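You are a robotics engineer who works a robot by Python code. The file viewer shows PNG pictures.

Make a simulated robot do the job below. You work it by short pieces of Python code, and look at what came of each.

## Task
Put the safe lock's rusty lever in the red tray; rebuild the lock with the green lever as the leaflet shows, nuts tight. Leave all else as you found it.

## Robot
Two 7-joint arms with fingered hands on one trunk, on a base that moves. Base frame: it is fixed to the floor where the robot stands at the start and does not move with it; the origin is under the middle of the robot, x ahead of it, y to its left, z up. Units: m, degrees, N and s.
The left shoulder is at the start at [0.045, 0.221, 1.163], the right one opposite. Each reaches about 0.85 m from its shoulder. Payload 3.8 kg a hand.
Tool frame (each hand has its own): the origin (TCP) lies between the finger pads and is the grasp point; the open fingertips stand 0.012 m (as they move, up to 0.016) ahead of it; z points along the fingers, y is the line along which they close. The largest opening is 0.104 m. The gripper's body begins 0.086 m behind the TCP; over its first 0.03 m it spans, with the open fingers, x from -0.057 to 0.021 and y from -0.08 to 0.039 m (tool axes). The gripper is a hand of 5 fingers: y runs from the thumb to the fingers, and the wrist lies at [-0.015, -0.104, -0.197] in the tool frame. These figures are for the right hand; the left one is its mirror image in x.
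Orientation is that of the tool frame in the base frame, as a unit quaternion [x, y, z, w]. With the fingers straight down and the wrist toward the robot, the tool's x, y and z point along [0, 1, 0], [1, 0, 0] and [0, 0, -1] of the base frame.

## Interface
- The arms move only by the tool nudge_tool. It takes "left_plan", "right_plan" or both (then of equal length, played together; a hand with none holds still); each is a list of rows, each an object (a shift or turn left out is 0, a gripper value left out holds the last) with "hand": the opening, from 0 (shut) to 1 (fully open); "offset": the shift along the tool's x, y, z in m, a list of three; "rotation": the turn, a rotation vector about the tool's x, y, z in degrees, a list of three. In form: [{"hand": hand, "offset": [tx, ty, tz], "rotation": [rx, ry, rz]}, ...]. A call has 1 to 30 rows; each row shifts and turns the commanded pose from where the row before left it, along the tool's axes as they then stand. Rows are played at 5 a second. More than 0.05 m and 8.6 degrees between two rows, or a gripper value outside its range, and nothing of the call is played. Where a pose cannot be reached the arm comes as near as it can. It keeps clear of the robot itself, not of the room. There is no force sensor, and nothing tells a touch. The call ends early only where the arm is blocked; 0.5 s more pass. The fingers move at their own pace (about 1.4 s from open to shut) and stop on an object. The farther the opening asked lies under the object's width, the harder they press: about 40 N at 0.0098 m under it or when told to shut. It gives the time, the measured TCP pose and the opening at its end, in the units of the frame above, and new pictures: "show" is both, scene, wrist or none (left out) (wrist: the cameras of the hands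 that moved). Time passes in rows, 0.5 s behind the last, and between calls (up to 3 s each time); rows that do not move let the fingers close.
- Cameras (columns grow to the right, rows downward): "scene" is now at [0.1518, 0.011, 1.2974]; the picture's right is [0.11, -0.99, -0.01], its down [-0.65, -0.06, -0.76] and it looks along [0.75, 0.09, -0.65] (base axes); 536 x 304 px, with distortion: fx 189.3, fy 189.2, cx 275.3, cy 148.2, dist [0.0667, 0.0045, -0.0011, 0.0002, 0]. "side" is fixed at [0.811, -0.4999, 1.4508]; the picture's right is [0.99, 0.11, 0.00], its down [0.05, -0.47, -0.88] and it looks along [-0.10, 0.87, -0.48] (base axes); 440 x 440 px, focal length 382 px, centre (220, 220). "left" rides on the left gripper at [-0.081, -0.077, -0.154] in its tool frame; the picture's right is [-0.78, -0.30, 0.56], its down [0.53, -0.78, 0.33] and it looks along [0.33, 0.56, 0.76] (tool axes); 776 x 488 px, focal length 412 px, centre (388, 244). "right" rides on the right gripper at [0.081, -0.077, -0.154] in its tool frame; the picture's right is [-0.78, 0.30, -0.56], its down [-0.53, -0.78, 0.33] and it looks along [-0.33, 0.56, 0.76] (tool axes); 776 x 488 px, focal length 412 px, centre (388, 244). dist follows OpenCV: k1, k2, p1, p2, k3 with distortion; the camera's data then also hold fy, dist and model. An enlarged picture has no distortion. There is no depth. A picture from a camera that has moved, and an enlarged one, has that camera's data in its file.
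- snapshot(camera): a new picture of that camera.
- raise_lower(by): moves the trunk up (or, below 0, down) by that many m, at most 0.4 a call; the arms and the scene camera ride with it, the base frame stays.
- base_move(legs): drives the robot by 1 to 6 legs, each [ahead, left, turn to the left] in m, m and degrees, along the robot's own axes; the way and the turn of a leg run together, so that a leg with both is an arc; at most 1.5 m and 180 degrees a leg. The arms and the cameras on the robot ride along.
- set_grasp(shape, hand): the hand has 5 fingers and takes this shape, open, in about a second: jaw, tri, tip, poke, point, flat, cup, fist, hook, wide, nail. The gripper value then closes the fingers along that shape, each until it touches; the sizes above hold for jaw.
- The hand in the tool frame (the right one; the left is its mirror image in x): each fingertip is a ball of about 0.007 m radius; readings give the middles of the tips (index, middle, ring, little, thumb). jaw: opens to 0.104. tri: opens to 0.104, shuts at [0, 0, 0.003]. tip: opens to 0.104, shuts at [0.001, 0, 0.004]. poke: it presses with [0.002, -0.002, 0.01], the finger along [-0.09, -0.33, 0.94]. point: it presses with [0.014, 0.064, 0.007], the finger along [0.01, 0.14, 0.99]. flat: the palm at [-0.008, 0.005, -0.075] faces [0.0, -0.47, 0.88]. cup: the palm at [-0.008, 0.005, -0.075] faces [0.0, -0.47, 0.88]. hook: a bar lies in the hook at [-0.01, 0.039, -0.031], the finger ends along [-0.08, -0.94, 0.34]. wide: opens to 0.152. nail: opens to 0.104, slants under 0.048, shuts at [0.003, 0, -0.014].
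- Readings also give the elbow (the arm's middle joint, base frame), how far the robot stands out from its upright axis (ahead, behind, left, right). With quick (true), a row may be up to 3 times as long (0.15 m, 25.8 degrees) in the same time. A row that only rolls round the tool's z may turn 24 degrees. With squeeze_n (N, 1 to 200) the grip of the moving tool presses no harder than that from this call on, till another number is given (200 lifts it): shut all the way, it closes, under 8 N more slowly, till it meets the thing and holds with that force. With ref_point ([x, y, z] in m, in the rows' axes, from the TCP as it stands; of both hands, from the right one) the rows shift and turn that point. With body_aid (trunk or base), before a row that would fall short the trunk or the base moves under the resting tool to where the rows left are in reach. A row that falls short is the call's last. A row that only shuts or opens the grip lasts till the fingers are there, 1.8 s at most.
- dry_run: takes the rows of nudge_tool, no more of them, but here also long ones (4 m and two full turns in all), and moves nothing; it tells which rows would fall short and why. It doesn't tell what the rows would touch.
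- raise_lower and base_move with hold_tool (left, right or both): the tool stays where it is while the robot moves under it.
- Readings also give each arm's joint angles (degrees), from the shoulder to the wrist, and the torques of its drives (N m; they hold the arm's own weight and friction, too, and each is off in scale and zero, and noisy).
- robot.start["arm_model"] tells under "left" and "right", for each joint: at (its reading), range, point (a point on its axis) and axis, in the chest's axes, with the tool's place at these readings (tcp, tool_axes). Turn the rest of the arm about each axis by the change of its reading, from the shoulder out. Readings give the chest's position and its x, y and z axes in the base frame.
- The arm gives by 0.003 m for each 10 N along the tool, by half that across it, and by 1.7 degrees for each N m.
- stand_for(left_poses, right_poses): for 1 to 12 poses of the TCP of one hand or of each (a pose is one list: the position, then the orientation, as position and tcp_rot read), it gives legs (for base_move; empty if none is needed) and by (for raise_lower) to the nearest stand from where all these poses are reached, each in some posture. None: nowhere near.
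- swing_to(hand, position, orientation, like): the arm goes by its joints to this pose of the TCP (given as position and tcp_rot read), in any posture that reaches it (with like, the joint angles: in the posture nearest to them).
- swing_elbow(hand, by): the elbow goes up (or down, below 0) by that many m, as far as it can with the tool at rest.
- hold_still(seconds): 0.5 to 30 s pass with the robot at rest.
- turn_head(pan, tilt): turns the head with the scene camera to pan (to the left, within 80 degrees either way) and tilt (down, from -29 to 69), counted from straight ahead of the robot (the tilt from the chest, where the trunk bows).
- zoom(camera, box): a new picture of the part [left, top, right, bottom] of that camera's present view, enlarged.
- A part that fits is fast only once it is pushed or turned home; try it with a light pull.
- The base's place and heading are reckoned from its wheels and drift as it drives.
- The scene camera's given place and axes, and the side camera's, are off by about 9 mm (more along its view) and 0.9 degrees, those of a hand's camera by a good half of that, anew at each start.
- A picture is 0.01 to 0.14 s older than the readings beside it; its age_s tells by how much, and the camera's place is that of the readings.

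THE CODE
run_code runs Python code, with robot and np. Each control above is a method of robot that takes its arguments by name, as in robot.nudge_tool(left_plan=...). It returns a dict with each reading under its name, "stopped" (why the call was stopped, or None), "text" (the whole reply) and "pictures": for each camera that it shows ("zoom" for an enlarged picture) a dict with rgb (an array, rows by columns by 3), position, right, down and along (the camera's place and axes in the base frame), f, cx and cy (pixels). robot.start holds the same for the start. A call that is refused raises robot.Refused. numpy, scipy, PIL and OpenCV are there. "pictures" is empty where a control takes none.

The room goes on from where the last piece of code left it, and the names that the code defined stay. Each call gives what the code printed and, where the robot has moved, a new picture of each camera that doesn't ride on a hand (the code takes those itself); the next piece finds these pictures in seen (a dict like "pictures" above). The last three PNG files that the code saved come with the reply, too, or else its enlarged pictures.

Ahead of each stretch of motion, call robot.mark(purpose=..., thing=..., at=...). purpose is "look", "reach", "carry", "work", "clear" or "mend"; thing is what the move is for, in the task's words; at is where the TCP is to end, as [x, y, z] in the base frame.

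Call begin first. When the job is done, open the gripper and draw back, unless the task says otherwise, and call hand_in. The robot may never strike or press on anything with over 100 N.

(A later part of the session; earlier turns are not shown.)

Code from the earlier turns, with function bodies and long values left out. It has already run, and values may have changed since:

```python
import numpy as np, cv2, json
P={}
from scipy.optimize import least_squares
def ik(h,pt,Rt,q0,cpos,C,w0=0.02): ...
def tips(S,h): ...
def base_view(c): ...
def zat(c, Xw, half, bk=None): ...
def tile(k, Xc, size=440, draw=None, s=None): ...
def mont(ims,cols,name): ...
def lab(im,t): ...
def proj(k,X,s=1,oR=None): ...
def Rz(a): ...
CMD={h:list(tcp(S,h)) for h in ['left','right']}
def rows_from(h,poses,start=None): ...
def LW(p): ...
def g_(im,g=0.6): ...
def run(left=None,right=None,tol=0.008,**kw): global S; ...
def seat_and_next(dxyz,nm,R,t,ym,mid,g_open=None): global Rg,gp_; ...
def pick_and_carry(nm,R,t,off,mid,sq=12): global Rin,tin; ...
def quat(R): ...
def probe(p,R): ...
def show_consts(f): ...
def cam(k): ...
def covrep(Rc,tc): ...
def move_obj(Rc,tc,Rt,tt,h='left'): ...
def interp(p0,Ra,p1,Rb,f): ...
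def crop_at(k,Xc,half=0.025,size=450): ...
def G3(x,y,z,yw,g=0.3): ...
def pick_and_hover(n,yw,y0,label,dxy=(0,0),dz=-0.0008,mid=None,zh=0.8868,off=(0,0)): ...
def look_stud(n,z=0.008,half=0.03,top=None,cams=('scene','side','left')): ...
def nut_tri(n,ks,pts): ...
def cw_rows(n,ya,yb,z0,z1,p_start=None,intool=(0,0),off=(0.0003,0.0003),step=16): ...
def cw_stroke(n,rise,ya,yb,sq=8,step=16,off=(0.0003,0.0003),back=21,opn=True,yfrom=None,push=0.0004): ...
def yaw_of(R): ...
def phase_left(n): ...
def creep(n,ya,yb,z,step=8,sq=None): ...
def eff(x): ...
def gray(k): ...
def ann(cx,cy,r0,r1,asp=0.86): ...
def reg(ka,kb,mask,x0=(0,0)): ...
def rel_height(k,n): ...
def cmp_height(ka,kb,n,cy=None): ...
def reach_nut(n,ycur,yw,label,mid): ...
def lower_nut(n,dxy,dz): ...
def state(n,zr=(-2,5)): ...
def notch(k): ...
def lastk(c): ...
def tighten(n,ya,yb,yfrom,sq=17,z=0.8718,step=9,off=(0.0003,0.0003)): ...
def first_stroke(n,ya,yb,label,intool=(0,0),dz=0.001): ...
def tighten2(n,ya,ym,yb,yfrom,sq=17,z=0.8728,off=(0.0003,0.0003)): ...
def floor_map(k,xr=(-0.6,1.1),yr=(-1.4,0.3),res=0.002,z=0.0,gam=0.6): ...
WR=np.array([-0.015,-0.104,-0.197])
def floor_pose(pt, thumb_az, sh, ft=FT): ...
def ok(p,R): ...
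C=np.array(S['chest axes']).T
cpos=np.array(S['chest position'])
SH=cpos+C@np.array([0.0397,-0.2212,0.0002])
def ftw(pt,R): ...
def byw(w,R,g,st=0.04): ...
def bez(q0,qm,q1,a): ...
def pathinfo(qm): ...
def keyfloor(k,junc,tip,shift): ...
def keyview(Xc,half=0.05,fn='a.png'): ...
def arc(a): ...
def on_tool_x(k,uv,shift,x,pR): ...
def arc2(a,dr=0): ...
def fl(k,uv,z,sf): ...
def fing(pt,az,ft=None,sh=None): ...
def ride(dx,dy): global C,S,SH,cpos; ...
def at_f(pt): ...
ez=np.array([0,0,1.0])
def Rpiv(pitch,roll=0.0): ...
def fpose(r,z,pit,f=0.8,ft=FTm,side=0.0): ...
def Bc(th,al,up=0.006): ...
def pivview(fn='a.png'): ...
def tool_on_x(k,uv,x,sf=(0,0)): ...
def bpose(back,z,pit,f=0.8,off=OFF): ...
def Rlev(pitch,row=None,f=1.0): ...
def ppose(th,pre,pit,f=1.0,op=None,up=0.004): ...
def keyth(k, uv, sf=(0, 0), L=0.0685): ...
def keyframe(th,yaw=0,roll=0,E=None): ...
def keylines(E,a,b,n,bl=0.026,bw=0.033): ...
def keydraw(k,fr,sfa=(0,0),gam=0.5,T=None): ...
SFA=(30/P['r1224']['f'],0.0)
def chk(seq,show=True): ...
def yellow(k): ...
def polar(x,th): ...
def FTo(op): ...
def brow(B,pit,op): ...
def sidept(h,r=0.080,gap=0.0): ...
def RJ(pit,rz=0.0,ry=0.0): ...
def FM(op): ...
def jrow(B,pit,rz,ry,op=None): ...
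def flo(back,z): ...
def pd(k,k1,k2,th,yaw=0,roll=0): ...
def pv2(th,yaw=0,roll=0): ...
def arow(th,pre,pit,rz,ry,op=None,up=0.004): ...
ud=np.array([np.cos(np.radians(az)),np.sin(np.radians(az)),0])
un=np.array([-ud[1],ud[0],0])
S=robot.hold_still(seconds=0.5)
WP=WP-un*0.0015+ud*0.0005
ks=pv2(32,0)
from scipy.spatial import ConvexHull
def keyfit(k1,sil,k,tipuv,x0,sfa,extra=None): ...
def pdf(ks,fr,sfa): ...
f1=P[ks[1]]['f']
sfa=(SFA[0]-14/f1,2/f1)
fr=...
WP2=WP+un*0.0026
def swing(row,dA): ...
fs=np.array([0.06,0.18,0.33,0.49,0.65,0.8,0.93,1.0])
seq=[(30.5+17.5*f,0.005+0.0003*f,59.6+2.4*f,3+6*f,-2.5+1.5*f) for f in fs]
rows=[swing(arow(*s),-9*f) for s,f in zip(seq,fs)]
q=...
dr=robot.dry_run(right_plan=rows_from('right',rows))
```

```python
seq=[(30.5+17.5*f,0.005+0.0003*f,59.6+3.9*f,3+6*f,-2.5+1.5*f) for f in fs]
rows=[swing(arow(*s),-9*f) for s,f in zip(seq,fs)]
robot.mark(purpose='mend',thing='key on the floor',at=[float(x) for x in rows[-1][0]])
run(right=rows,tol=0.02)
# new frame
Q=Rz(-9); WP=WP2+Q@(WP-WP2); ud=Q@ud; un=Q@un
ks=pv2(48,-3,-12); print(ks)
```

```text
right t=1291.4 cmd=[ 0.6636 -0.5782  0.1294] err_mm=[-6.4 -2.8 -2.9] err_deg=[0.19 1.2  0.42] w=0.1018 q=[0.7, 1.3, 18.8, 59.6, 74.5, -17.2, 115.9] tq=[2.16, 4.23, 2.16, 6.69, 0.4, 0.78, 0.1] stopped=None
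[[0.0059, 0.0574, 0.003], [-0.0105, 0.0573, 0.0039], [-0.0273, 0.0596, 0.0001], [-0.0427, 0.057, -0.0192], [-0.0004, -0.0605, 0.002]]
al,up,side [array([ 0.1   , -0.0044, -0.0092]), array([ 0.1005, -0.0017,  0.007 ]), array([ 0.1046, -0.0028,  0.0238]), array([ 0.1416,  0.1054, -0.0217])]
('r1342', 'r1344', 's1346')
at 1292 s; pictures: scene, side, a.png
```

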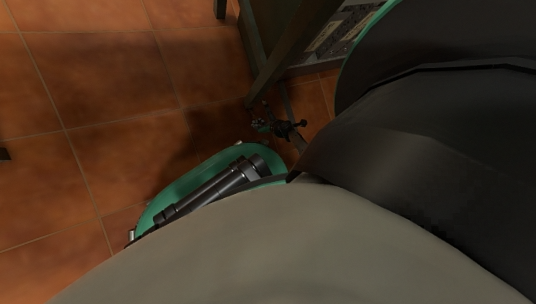

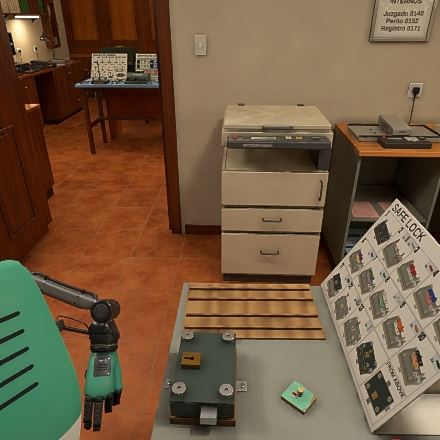

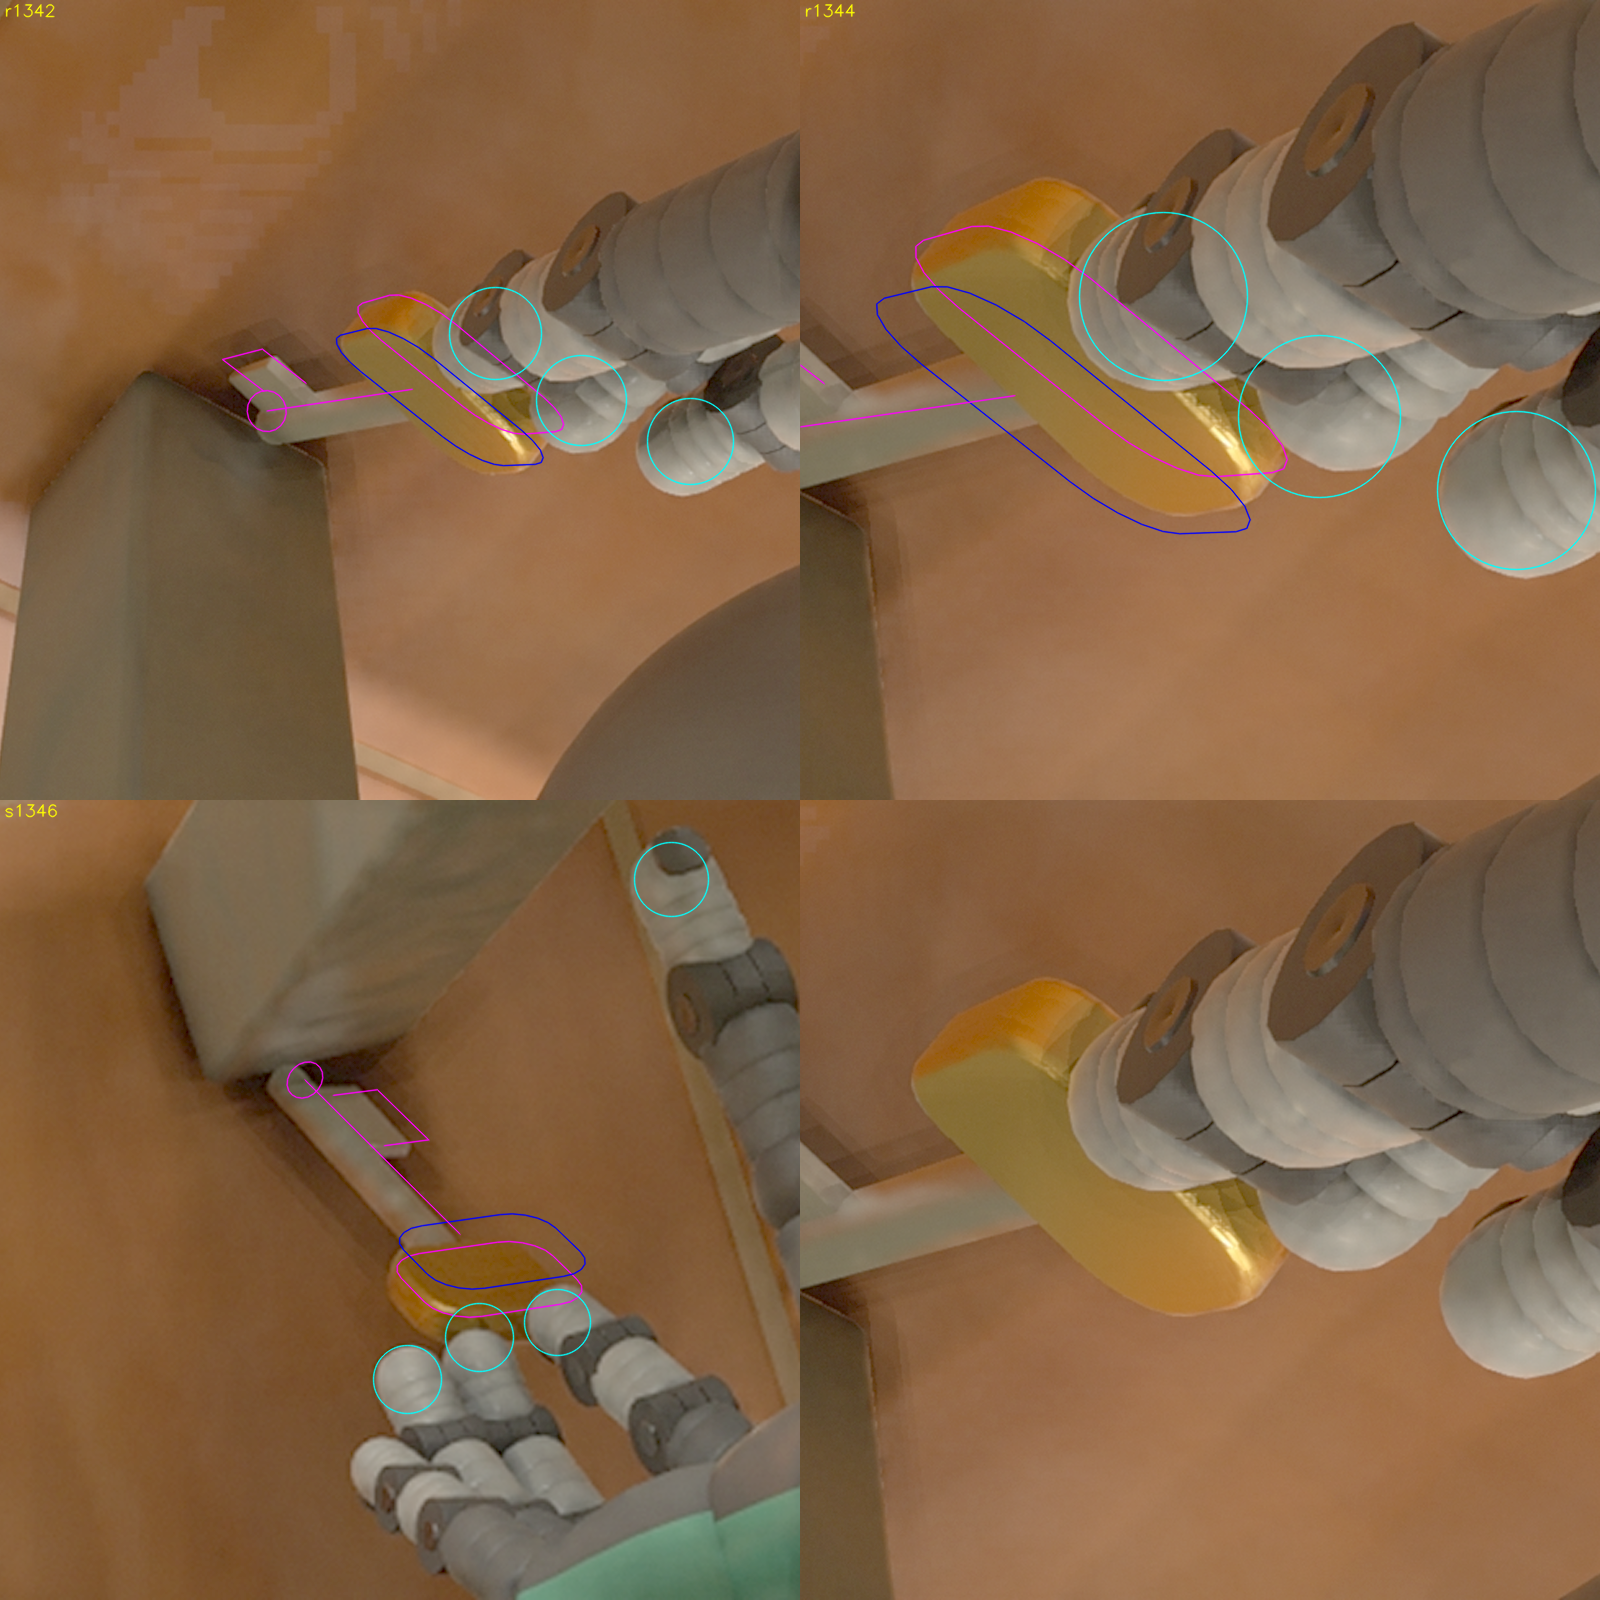

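```python
ks=pv2(45,-3,-20); print(ks)
```

```text
[[0.0059, 0.0574, 0.003], [-0.0105, 0.0573, 0.0039], [-0.0273, 0.0596, 0.0001], [-0.0427, 0.057, -0.0192], [-0.0004, -0.0605, 0.002]]
al,up,side [array([ 0.1001,  0.0007, -0.0092]), array([0.1005, 0.0034, 0.007 ]), array([0.1046, 0.0025, 0.0238]), array([ 0.1359,  0.1125, -0.0217])]
('r1348', 'r1350', 's1352')
at 1292 s; pictures: a.png
```

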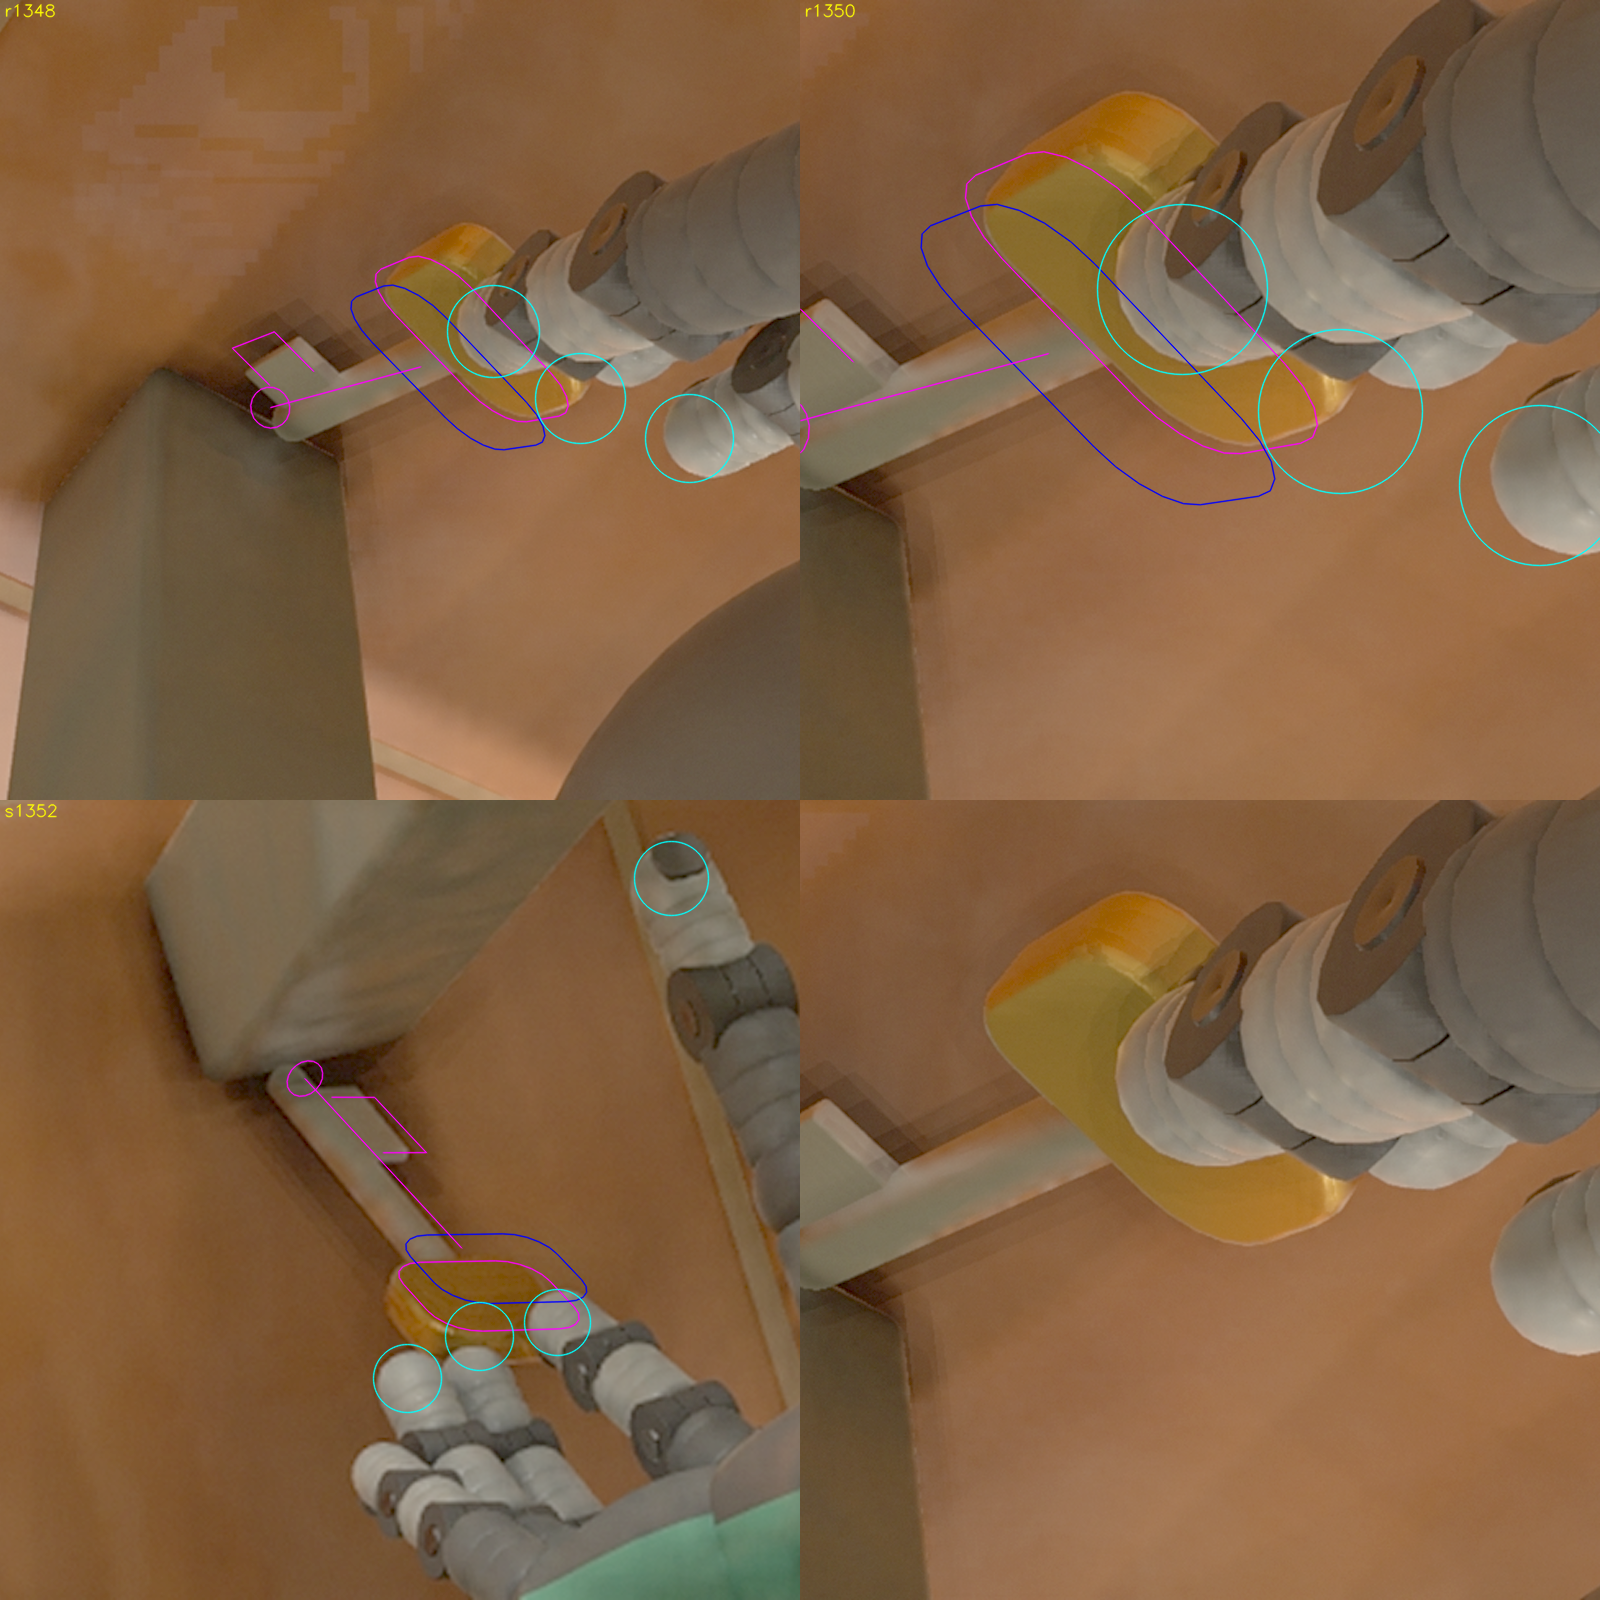

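```python
seq=[(48.3,0.0049,64,10.5,2),(49.2,0.0045,65,13,5.5),(50.6,0.0044,66,15.5,7.5),(52.4,0.0046,67,18,8),(54.3,0.005,67.8,20,7.5),(56,0.0055,68.5,21.3,6.5),(57.3,0.006,69,22,5.5),(58,0.0062,69,22,5)]
rows=[arow(*s) for s in seq]
print(np.round(arow(48,0.0053,63.5,9,-1)[0]-CMD['right'][0],4))
q=np.array(S['right_joint angles'],float); ok=True
for p,R,g in rows[1::2]:
    q,e=ik('right',p,R,q,cpos,C); print(np.round(q),round(e,2),round(np.linalg.norm(p+R@WR-SH),4),np.round(p+R@np.array([0,-0.06,0.003]),3),np.round(p+R@WR,3))
dr=robot.dry_run(right_plan=rows_from('right',rows)); print(dr['text'][:300])
if dr['text'].startswith('every row'):
    robot.mark(purpose='mend',thing='key on the floor',at=[float(x) for x in rows[-1][0]])
    run(right=rows,tol=0.02)
    ks=pv2(62,-2,-20); print(ks)
```

```text
[-0.0001 -0.0001  0.    ]
[  1.  -2.  21.  60.  79. -14. 115.] 0.01 0.5673 [ 0.689 -0.593  0.183] [ 0.528 -0.586  0.311]
[  2.  -4.  26.  59.  88. -17. 107.] 0.01 0.57 [ 0.688 -0.603  0.185] [ 0.524 -0.592  0.309]
[  4.  -3.  30.  56.  94. -24. 100.] 0.01 0.5759 [ 0.69  -0.609  0.186] [ 0.524 -0.606  0.305]
[  5.  -3.  31.  55.  96. -26.  98.] 0.0 0.5789 [ 0.693 -0.61   0.186] [ 0.525 -0.613  0.304]
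every row is in reach
right fingertips at the last pose, as now bent (base frame): [[0.651, -0.576, 0.081], [0.65, -0.557, 0.079], [0.651, -0.543, 0.091], [0.637, -0.53, 0.105], [0.693, -0.61, 0.185]]
right t=1294.1 cmd=[ 0.6693 -0.5895  0.1348] err_mm=[-5.1  1.4  0.2] err_deg=[0.62 1.17 0.36] w=0.1018 q=[1.6, 1.5, 22.0, 55.9, 101.6, -22.6, 100.9] tq=[1.85, 4.3, 1.87, 5.07, 0.14, 0.69, 0.15] stopped=None
[[0.0062, 0.0563, 0.0039], [-0.0114, 0.0569, 0.0036], [-0.0273, 0.0596, 0.0001], [-0.0427, 0.057, -0.0192], [-0.0004, -0.0605, 0.002]]
al,up,side [array([ 0.0979, -0.0113, -0.0048]), array([ 0.1011, -0.0059,  0.0117]), array([ 0.1052, -0.0045,  0.0276]), array([ 0.1709,  0.0716, -0.0433])]
('r1354', 'r1356', 's1358')
at 1294 s; pictures: scene, side, a.png
```

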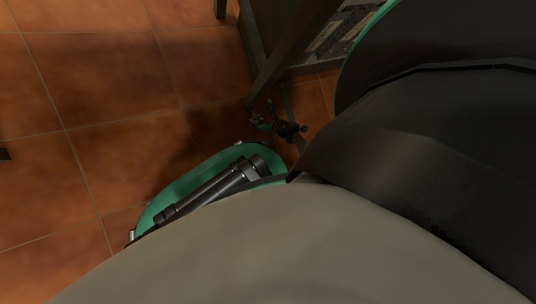

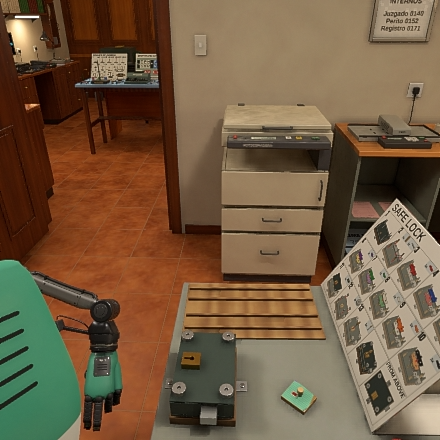

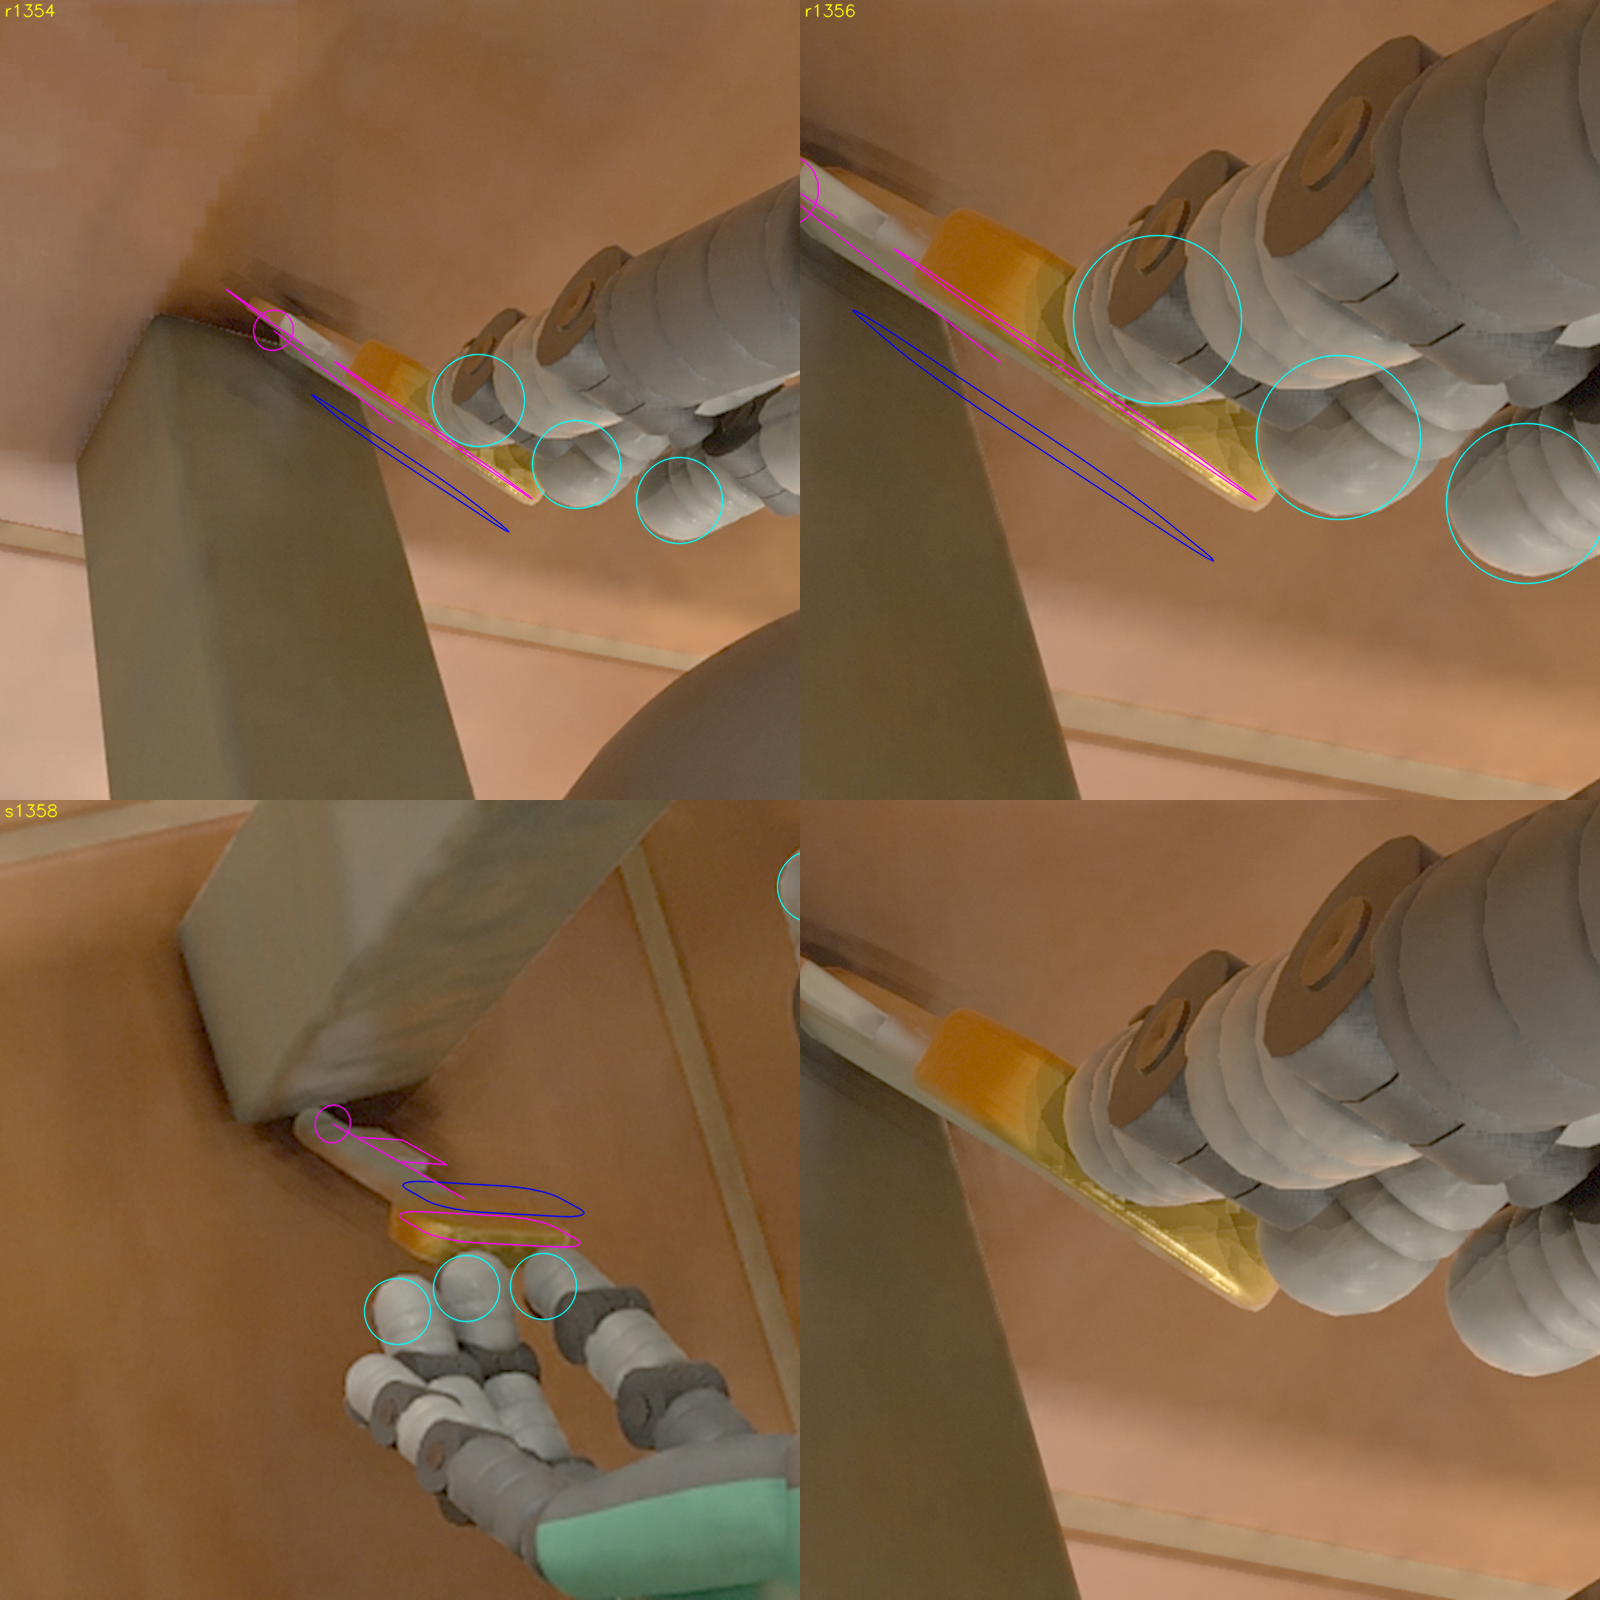

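```python
ks_old=ks
f1=P[ks[1]]['f']; sfa=(SFA[0]-3/f1,0/f1)
def keyfit(k1,sil,x0,sfa,extra=(),prior=None):
    sil=np.array(sil,float); f1=P[k1]['f']
    def fr_(x):
        t=np.radians(x[0]); E=WP-ud*0.004*np.sin(t)+ez*0.004*np.cos(t)+un*x[3]*0.001+ud*x[4]*0.001
        return keyframe(x[0],x[1],x[2],E=E)
    def res(x):
        fr=fr_(x); L=keylines(*fr,bl=0.0255,bw=0.0325); pts=proj(k1,np.array(L[0]+L[1]))+np.array(sfa)*f1
        eq=ConvexHull(pts).equations; r=list((sil@eq[:,:2].T+eq[:,2]).max(1)/f1*0.2*1000)
        r+=[x[4]*0.5]
        if prior is not None: r+=[(x[3]-prior)*0.5]
        for kk,(aa,bb,nn),uv in extra:
            X=fr[0]+fr[1]*aa+fr[2]*bb+fr[3]*nn; ff=P[kk]['f']; s=np.array(sfa)*ff if kk[0]=='r' else 0
            r+=list((proj(kk,X)+s-uv)/ff*np.linalg.norm(X-np.array(P[kk]['position']))*1000*0.5)
        return np.array(r)
    s=least_squares(res,x0); fr=fr_(s.x); T=tips(S,'right')
    print('th,yaw,roll,dside,dal',np.round(s.x,1),'rms',np.round(np.sqrt(np.mean(s.fun**2)),2))
    for nm,i in (('index',0),('middle',1),('ring',2),('thumb',4)):
        v=T[i]-fr[0]; print(nm,'al,up,side',np.round([v@fr[1],-v@fr[3],-v@fr[2]],4))
    return fr
fr=keyfit(ks[1],[(160,210),(117,275),(455,510),(477,492),(150,305),(300,405),(420,495),(200,225),(268,264),(135,238)],[58,-3,-22,4,0],sfa,extra=[(ks[2],(0,0,0),np.array([310,324]))])
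ks=pv2(58,-2,-22)
T=tips(S,'right'); k,k1,k2=ks
mont([keydraw(k,fr,sfa,T=T[:3]),keydraw(k1,fr,sfa,T=T[:3]),keydraw(k2,fr,T=T[[0,1,2,4]]),np.ascontiguousarray(g_(np.asarray(P[k1]['rgb']).astype(np.uint8),0.5))],2,'a.png')
```

```text
th,yaw,roll,dside,dal [ 58.4  -2.3 -22.4   4.6   0.7] rms 0.2
index al,up,side [ 0.0989 -0.0033 -0.0073]
middle al,up,side [ 0.1011 -0.0045  0.0102]
ring al,up,side [ 0.1045 -0.0091  0.0256]
thumb al,up,side [ 0.168   0.0911 -0.0072]
[[0.0062, 0.0563, 0.0039], [-0.0114, 0.0569, 0.0036], [-0.0273, 0.0596, 0.0001], [-0.0427, 0.057, -0.0192], [-0.0004, -0.0605, 0.002]]
al,up,side [array([ 0.0983, -0.0047, -0.0048]), array([0.1011, 0.0009, 0.0117]), array([0.1051, 0.0026, 0.0276]), array([ 0.1654,  0.0831, -0.0433])]
at 1294 s; pictures: a.png
```

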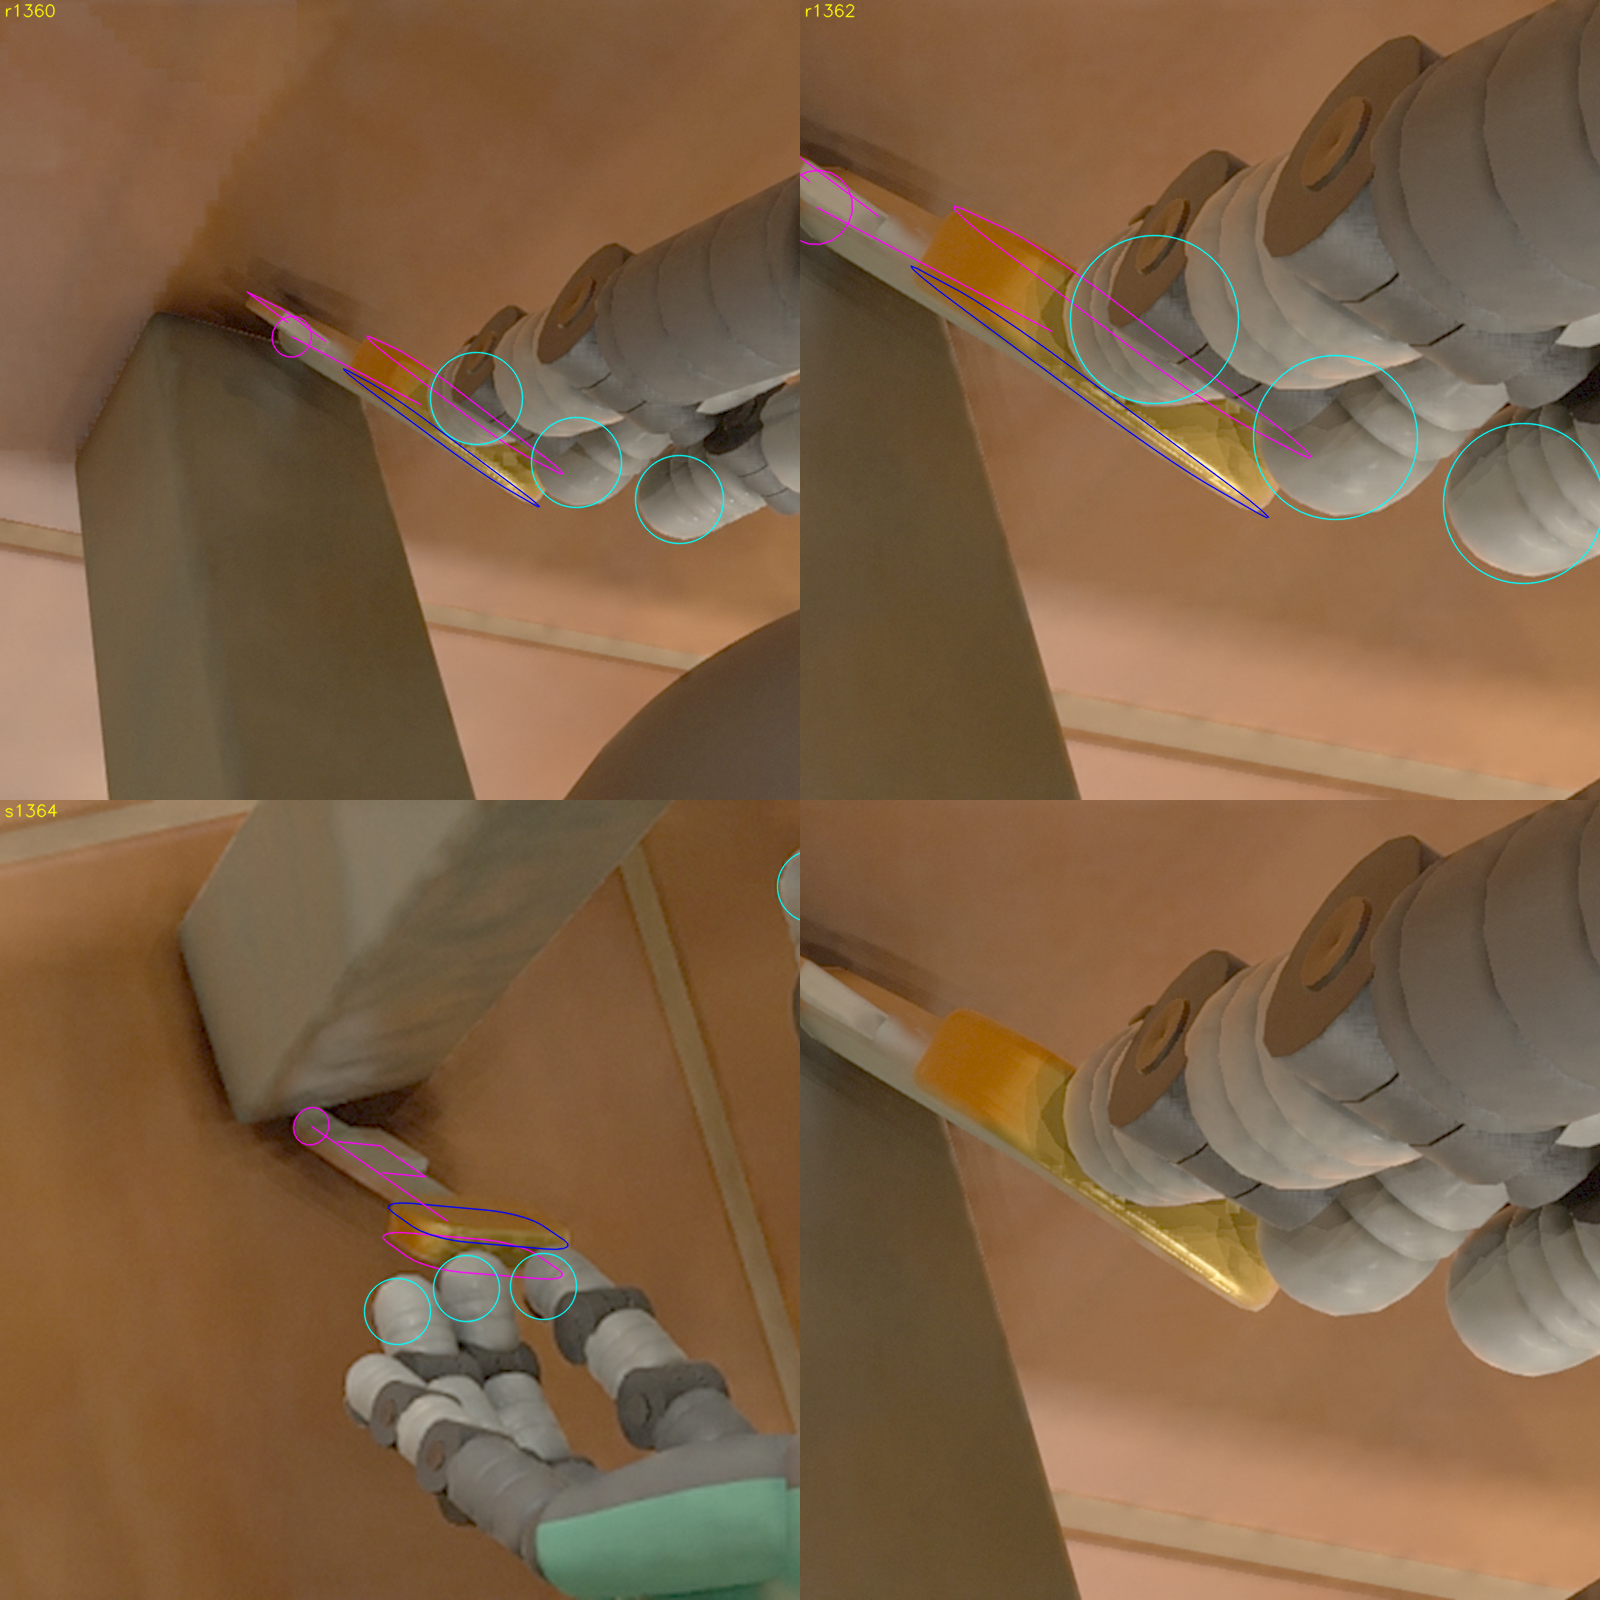

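```python
ops=[0.099,0.0935,0.088,0.0825,0.077,0.072]
seq=[(58+1*(i+1)/6,0.0064,69-0.5*(i+1)/6,22-2*(i+1)/6,5+1*(i+1)/6,o) for i,o in enumerate(ops)]
rows=[arow(*s) for s in seq]
dr=robot.dry_run(right_plan=rows_from('right',rows)); print(dr['text'][:300])
if dr['text'].startswith('every row'):
    robot.mark(purpose='mend',thing='key on the floor',at=[float(x) for x in rows[-1][0]])
    run(right=rows,tol=0.02)
    WPo=WP.copy()
    def pv3(x):
        T=tips(S,'right'); m=T[1]-un*0.008; print(S['right_fingertips'])
        k=zat('right',(m+WP)/2+(m-WP)*0.2,0.06); tile(k,None,800); k1=zat('right',m+(WP-m)*0.1,0.032); tile(k1,None,800); k2=zat('scene',(m+WP)/2+ez*0.01,0.065); tile(k2,None,800)
        t=np.radians(x[0]); E=WP-ud*0.004*np.sin(t)+ez*0.004*np.cos(t)+un*x[3]*0.001+ud*x[4]*0.001; fr=keyframe(x[0],x[1],x[2],E=E)
        raw=lambda k: np.ascontiguousarray(g_(np.asarray(P[k]['rgb']).astype(np.uint8),0.5))
        mont([keydraw(k,fr,SFA,T=T[:3]),raw(k1),keydraw(k2,fr,T=T[[0,1,2,4]]),keydraw(k1,fr,SFA,T=T[:3])],2,'a.png')
        for nm,i in (('index',0),('middle',1),('ring',2),('thumb',4)):
            v=T[i]-fr[0]; print(nm,'al,up,side',np.round([v@fr[1],-v@fr[3],-v@fr[2]],4))
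        return k,k1,k2
    ks=pv3([63,-2.3,-20,4.6,0.7]); print(ks)
```

```text
every row is in reach
right fingertips at the last pose, as now bent (base frame): [[0.649, -0.572, 0.07], [0.65, -0.554, 0.073], [0.647, -0.538, 0.076], [0.633, -0.524, 0.09], [0.689, -0.601, 0.173]]
right t=1296.0 cmd=[ 0.6654 -0.5826  0.1223] err_mm=[ 0.6  0.4 -0.7] err_deg=[0.24 0.03 0.36] w=0.0683 q=[5.7, -1.1, 25.6, 50.8, 103.6, -21.4, 92.1] tq=[-1.53, 3.11, 2.37, 3.75, 0.08, -0.28, 0.12] stopped=None
[[0.0061, 0.0421, 0.004], [-0.0106, 0.0419, 0.0045], [-0.0271, 0.0435, -0.0003], [-0.0416, 0.0419, -0.0119], [0.0004, -0.042, 0.0035]]
index al,up,side [ 0.0935 -0.0047 -0.0093]
middle al,up,side [ 0.0952 -0.0046  0.0073]
ring al,up,side [ 0.0997 -0.0093  0.0233]
thumb al,up,side [ 0.149   0.0587 -0.0089]
('r1366', 'r1368', 's1370')
at 1296 s; pictures: scene, side, a.png
```

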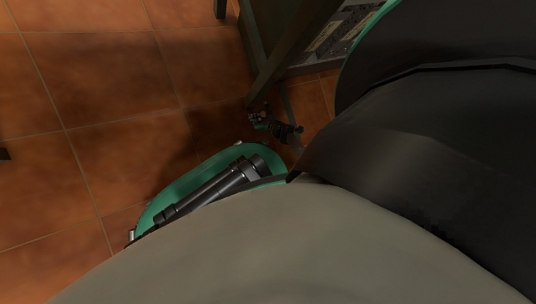

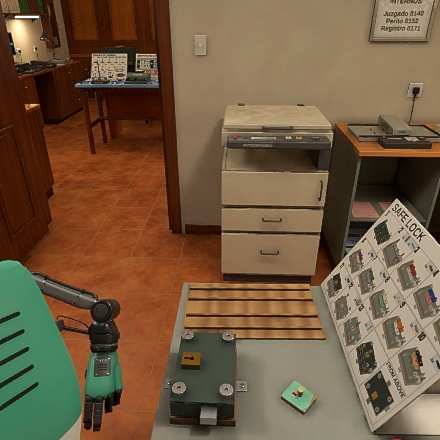

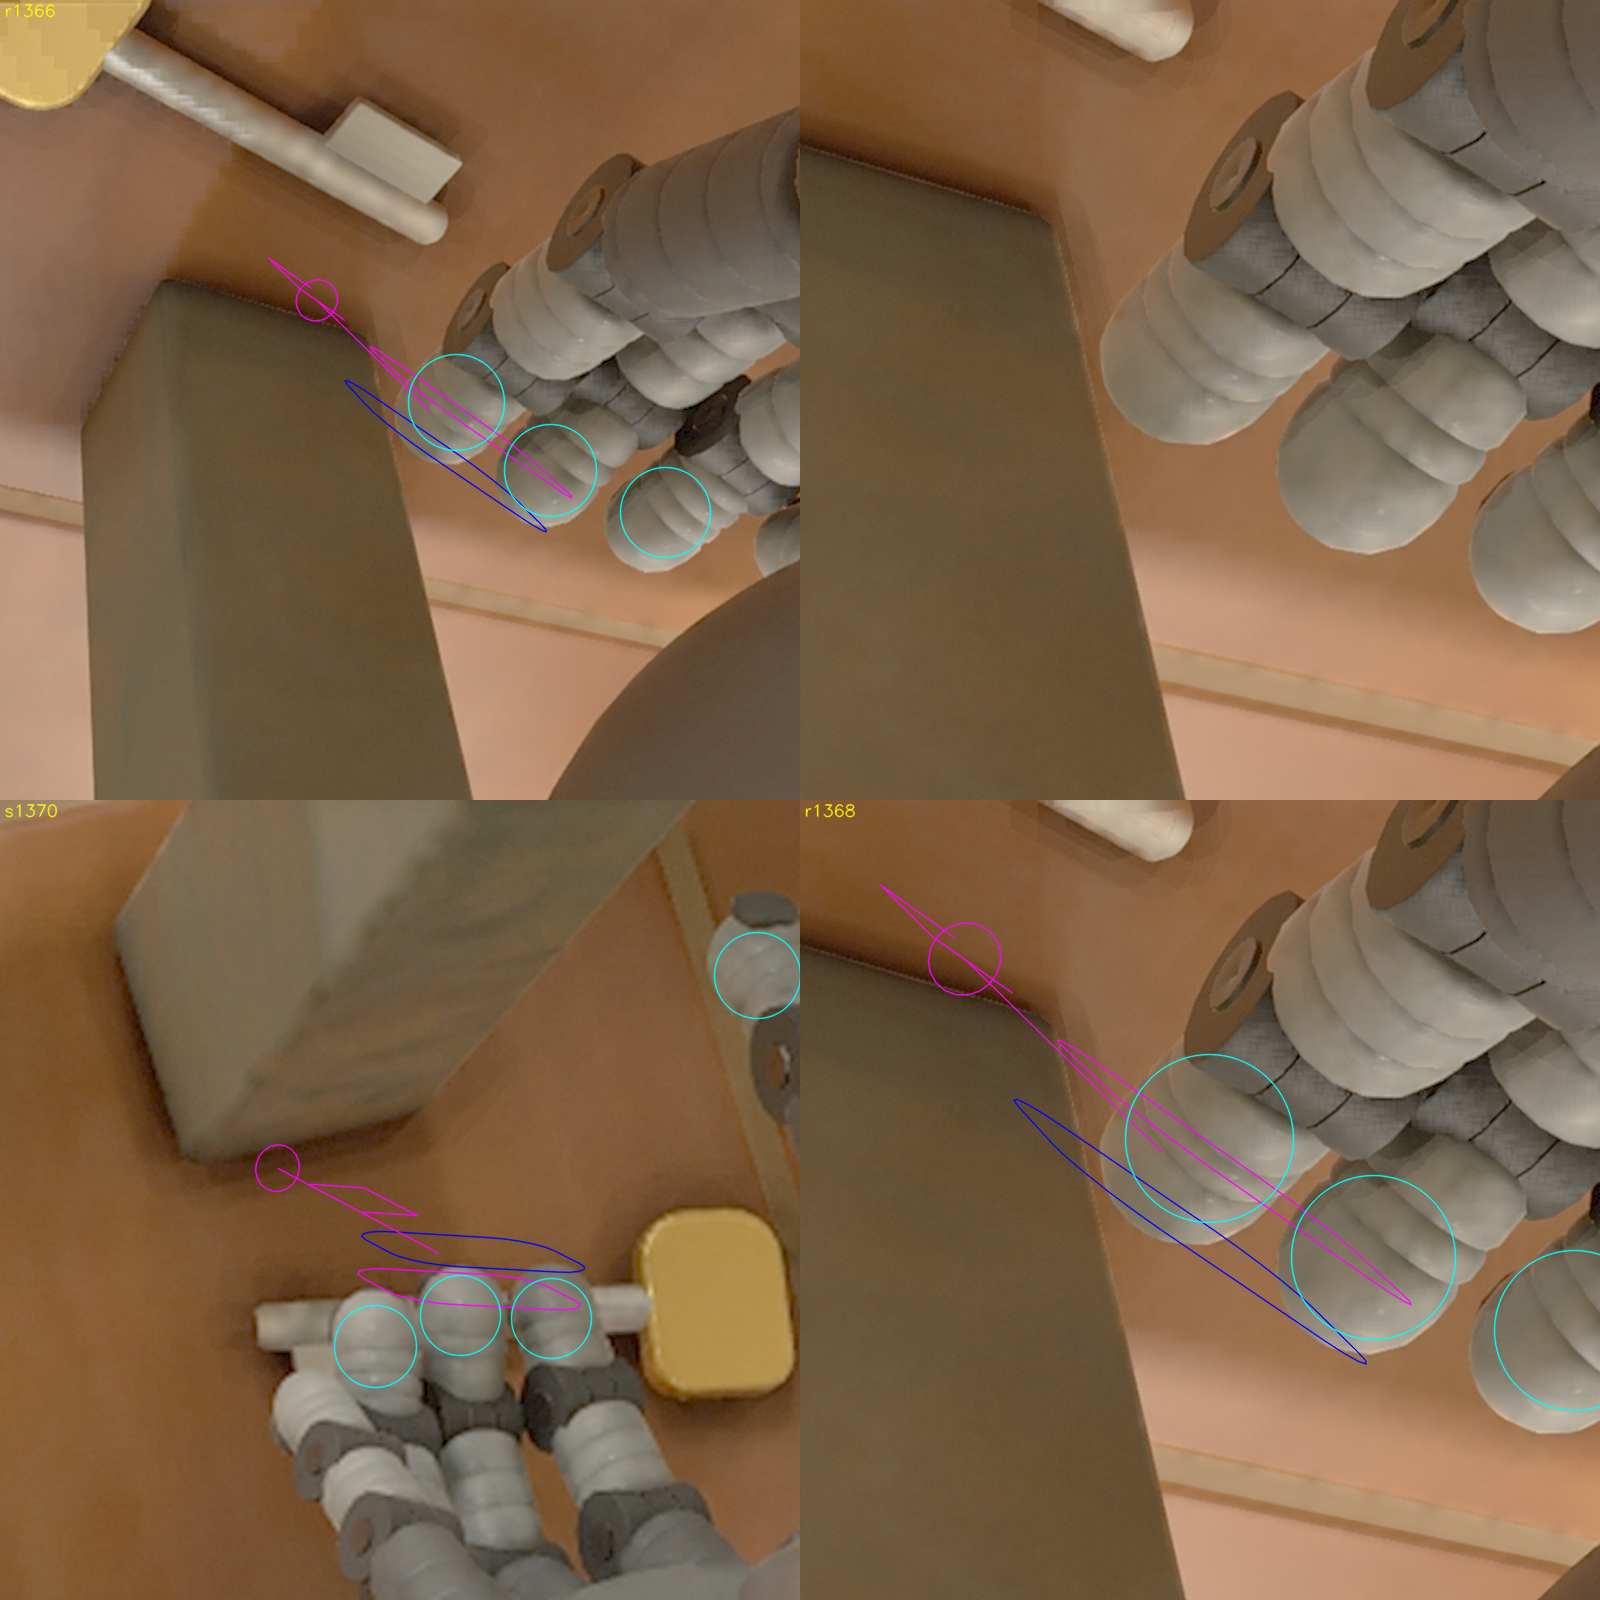

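```python
k2=zat('scene',np.array([0.675,-0.585,0.005]),0.08); im2=np.ascontiguousarray(g_(tile(k2,None,900),0.55)); lab(im2,k2)
k=zat('right',np.array([0.675,-0.59,0.005]),0.07); im=np.ascontiguousarray(g_(tile(k,None,900),0.55)); lab(im,k)
mont([im2,im],2,'a.png')
k3=zat('scene',np.array([0.66,-0.68,0.0]),0.3); im3=np.ascontiguousarray(g_(tile(k3,None,900),0.5)); lab(im3,k3)
k4=base_view('right'); im4=cv2.resize(np.ascontiguousarray(g_(np.asarray(P[k4]['rgb']).astype(np.uint8),0.55)),(900,566),interpolation=cv2.INTER_CUBIC); im4=np.vstack([im4,np.zeros((334,900,3),np.uint8)])
mont([im3,im4],2,'b.png')
```

```text
at 1296 s; pictures: a.png, b.png
```

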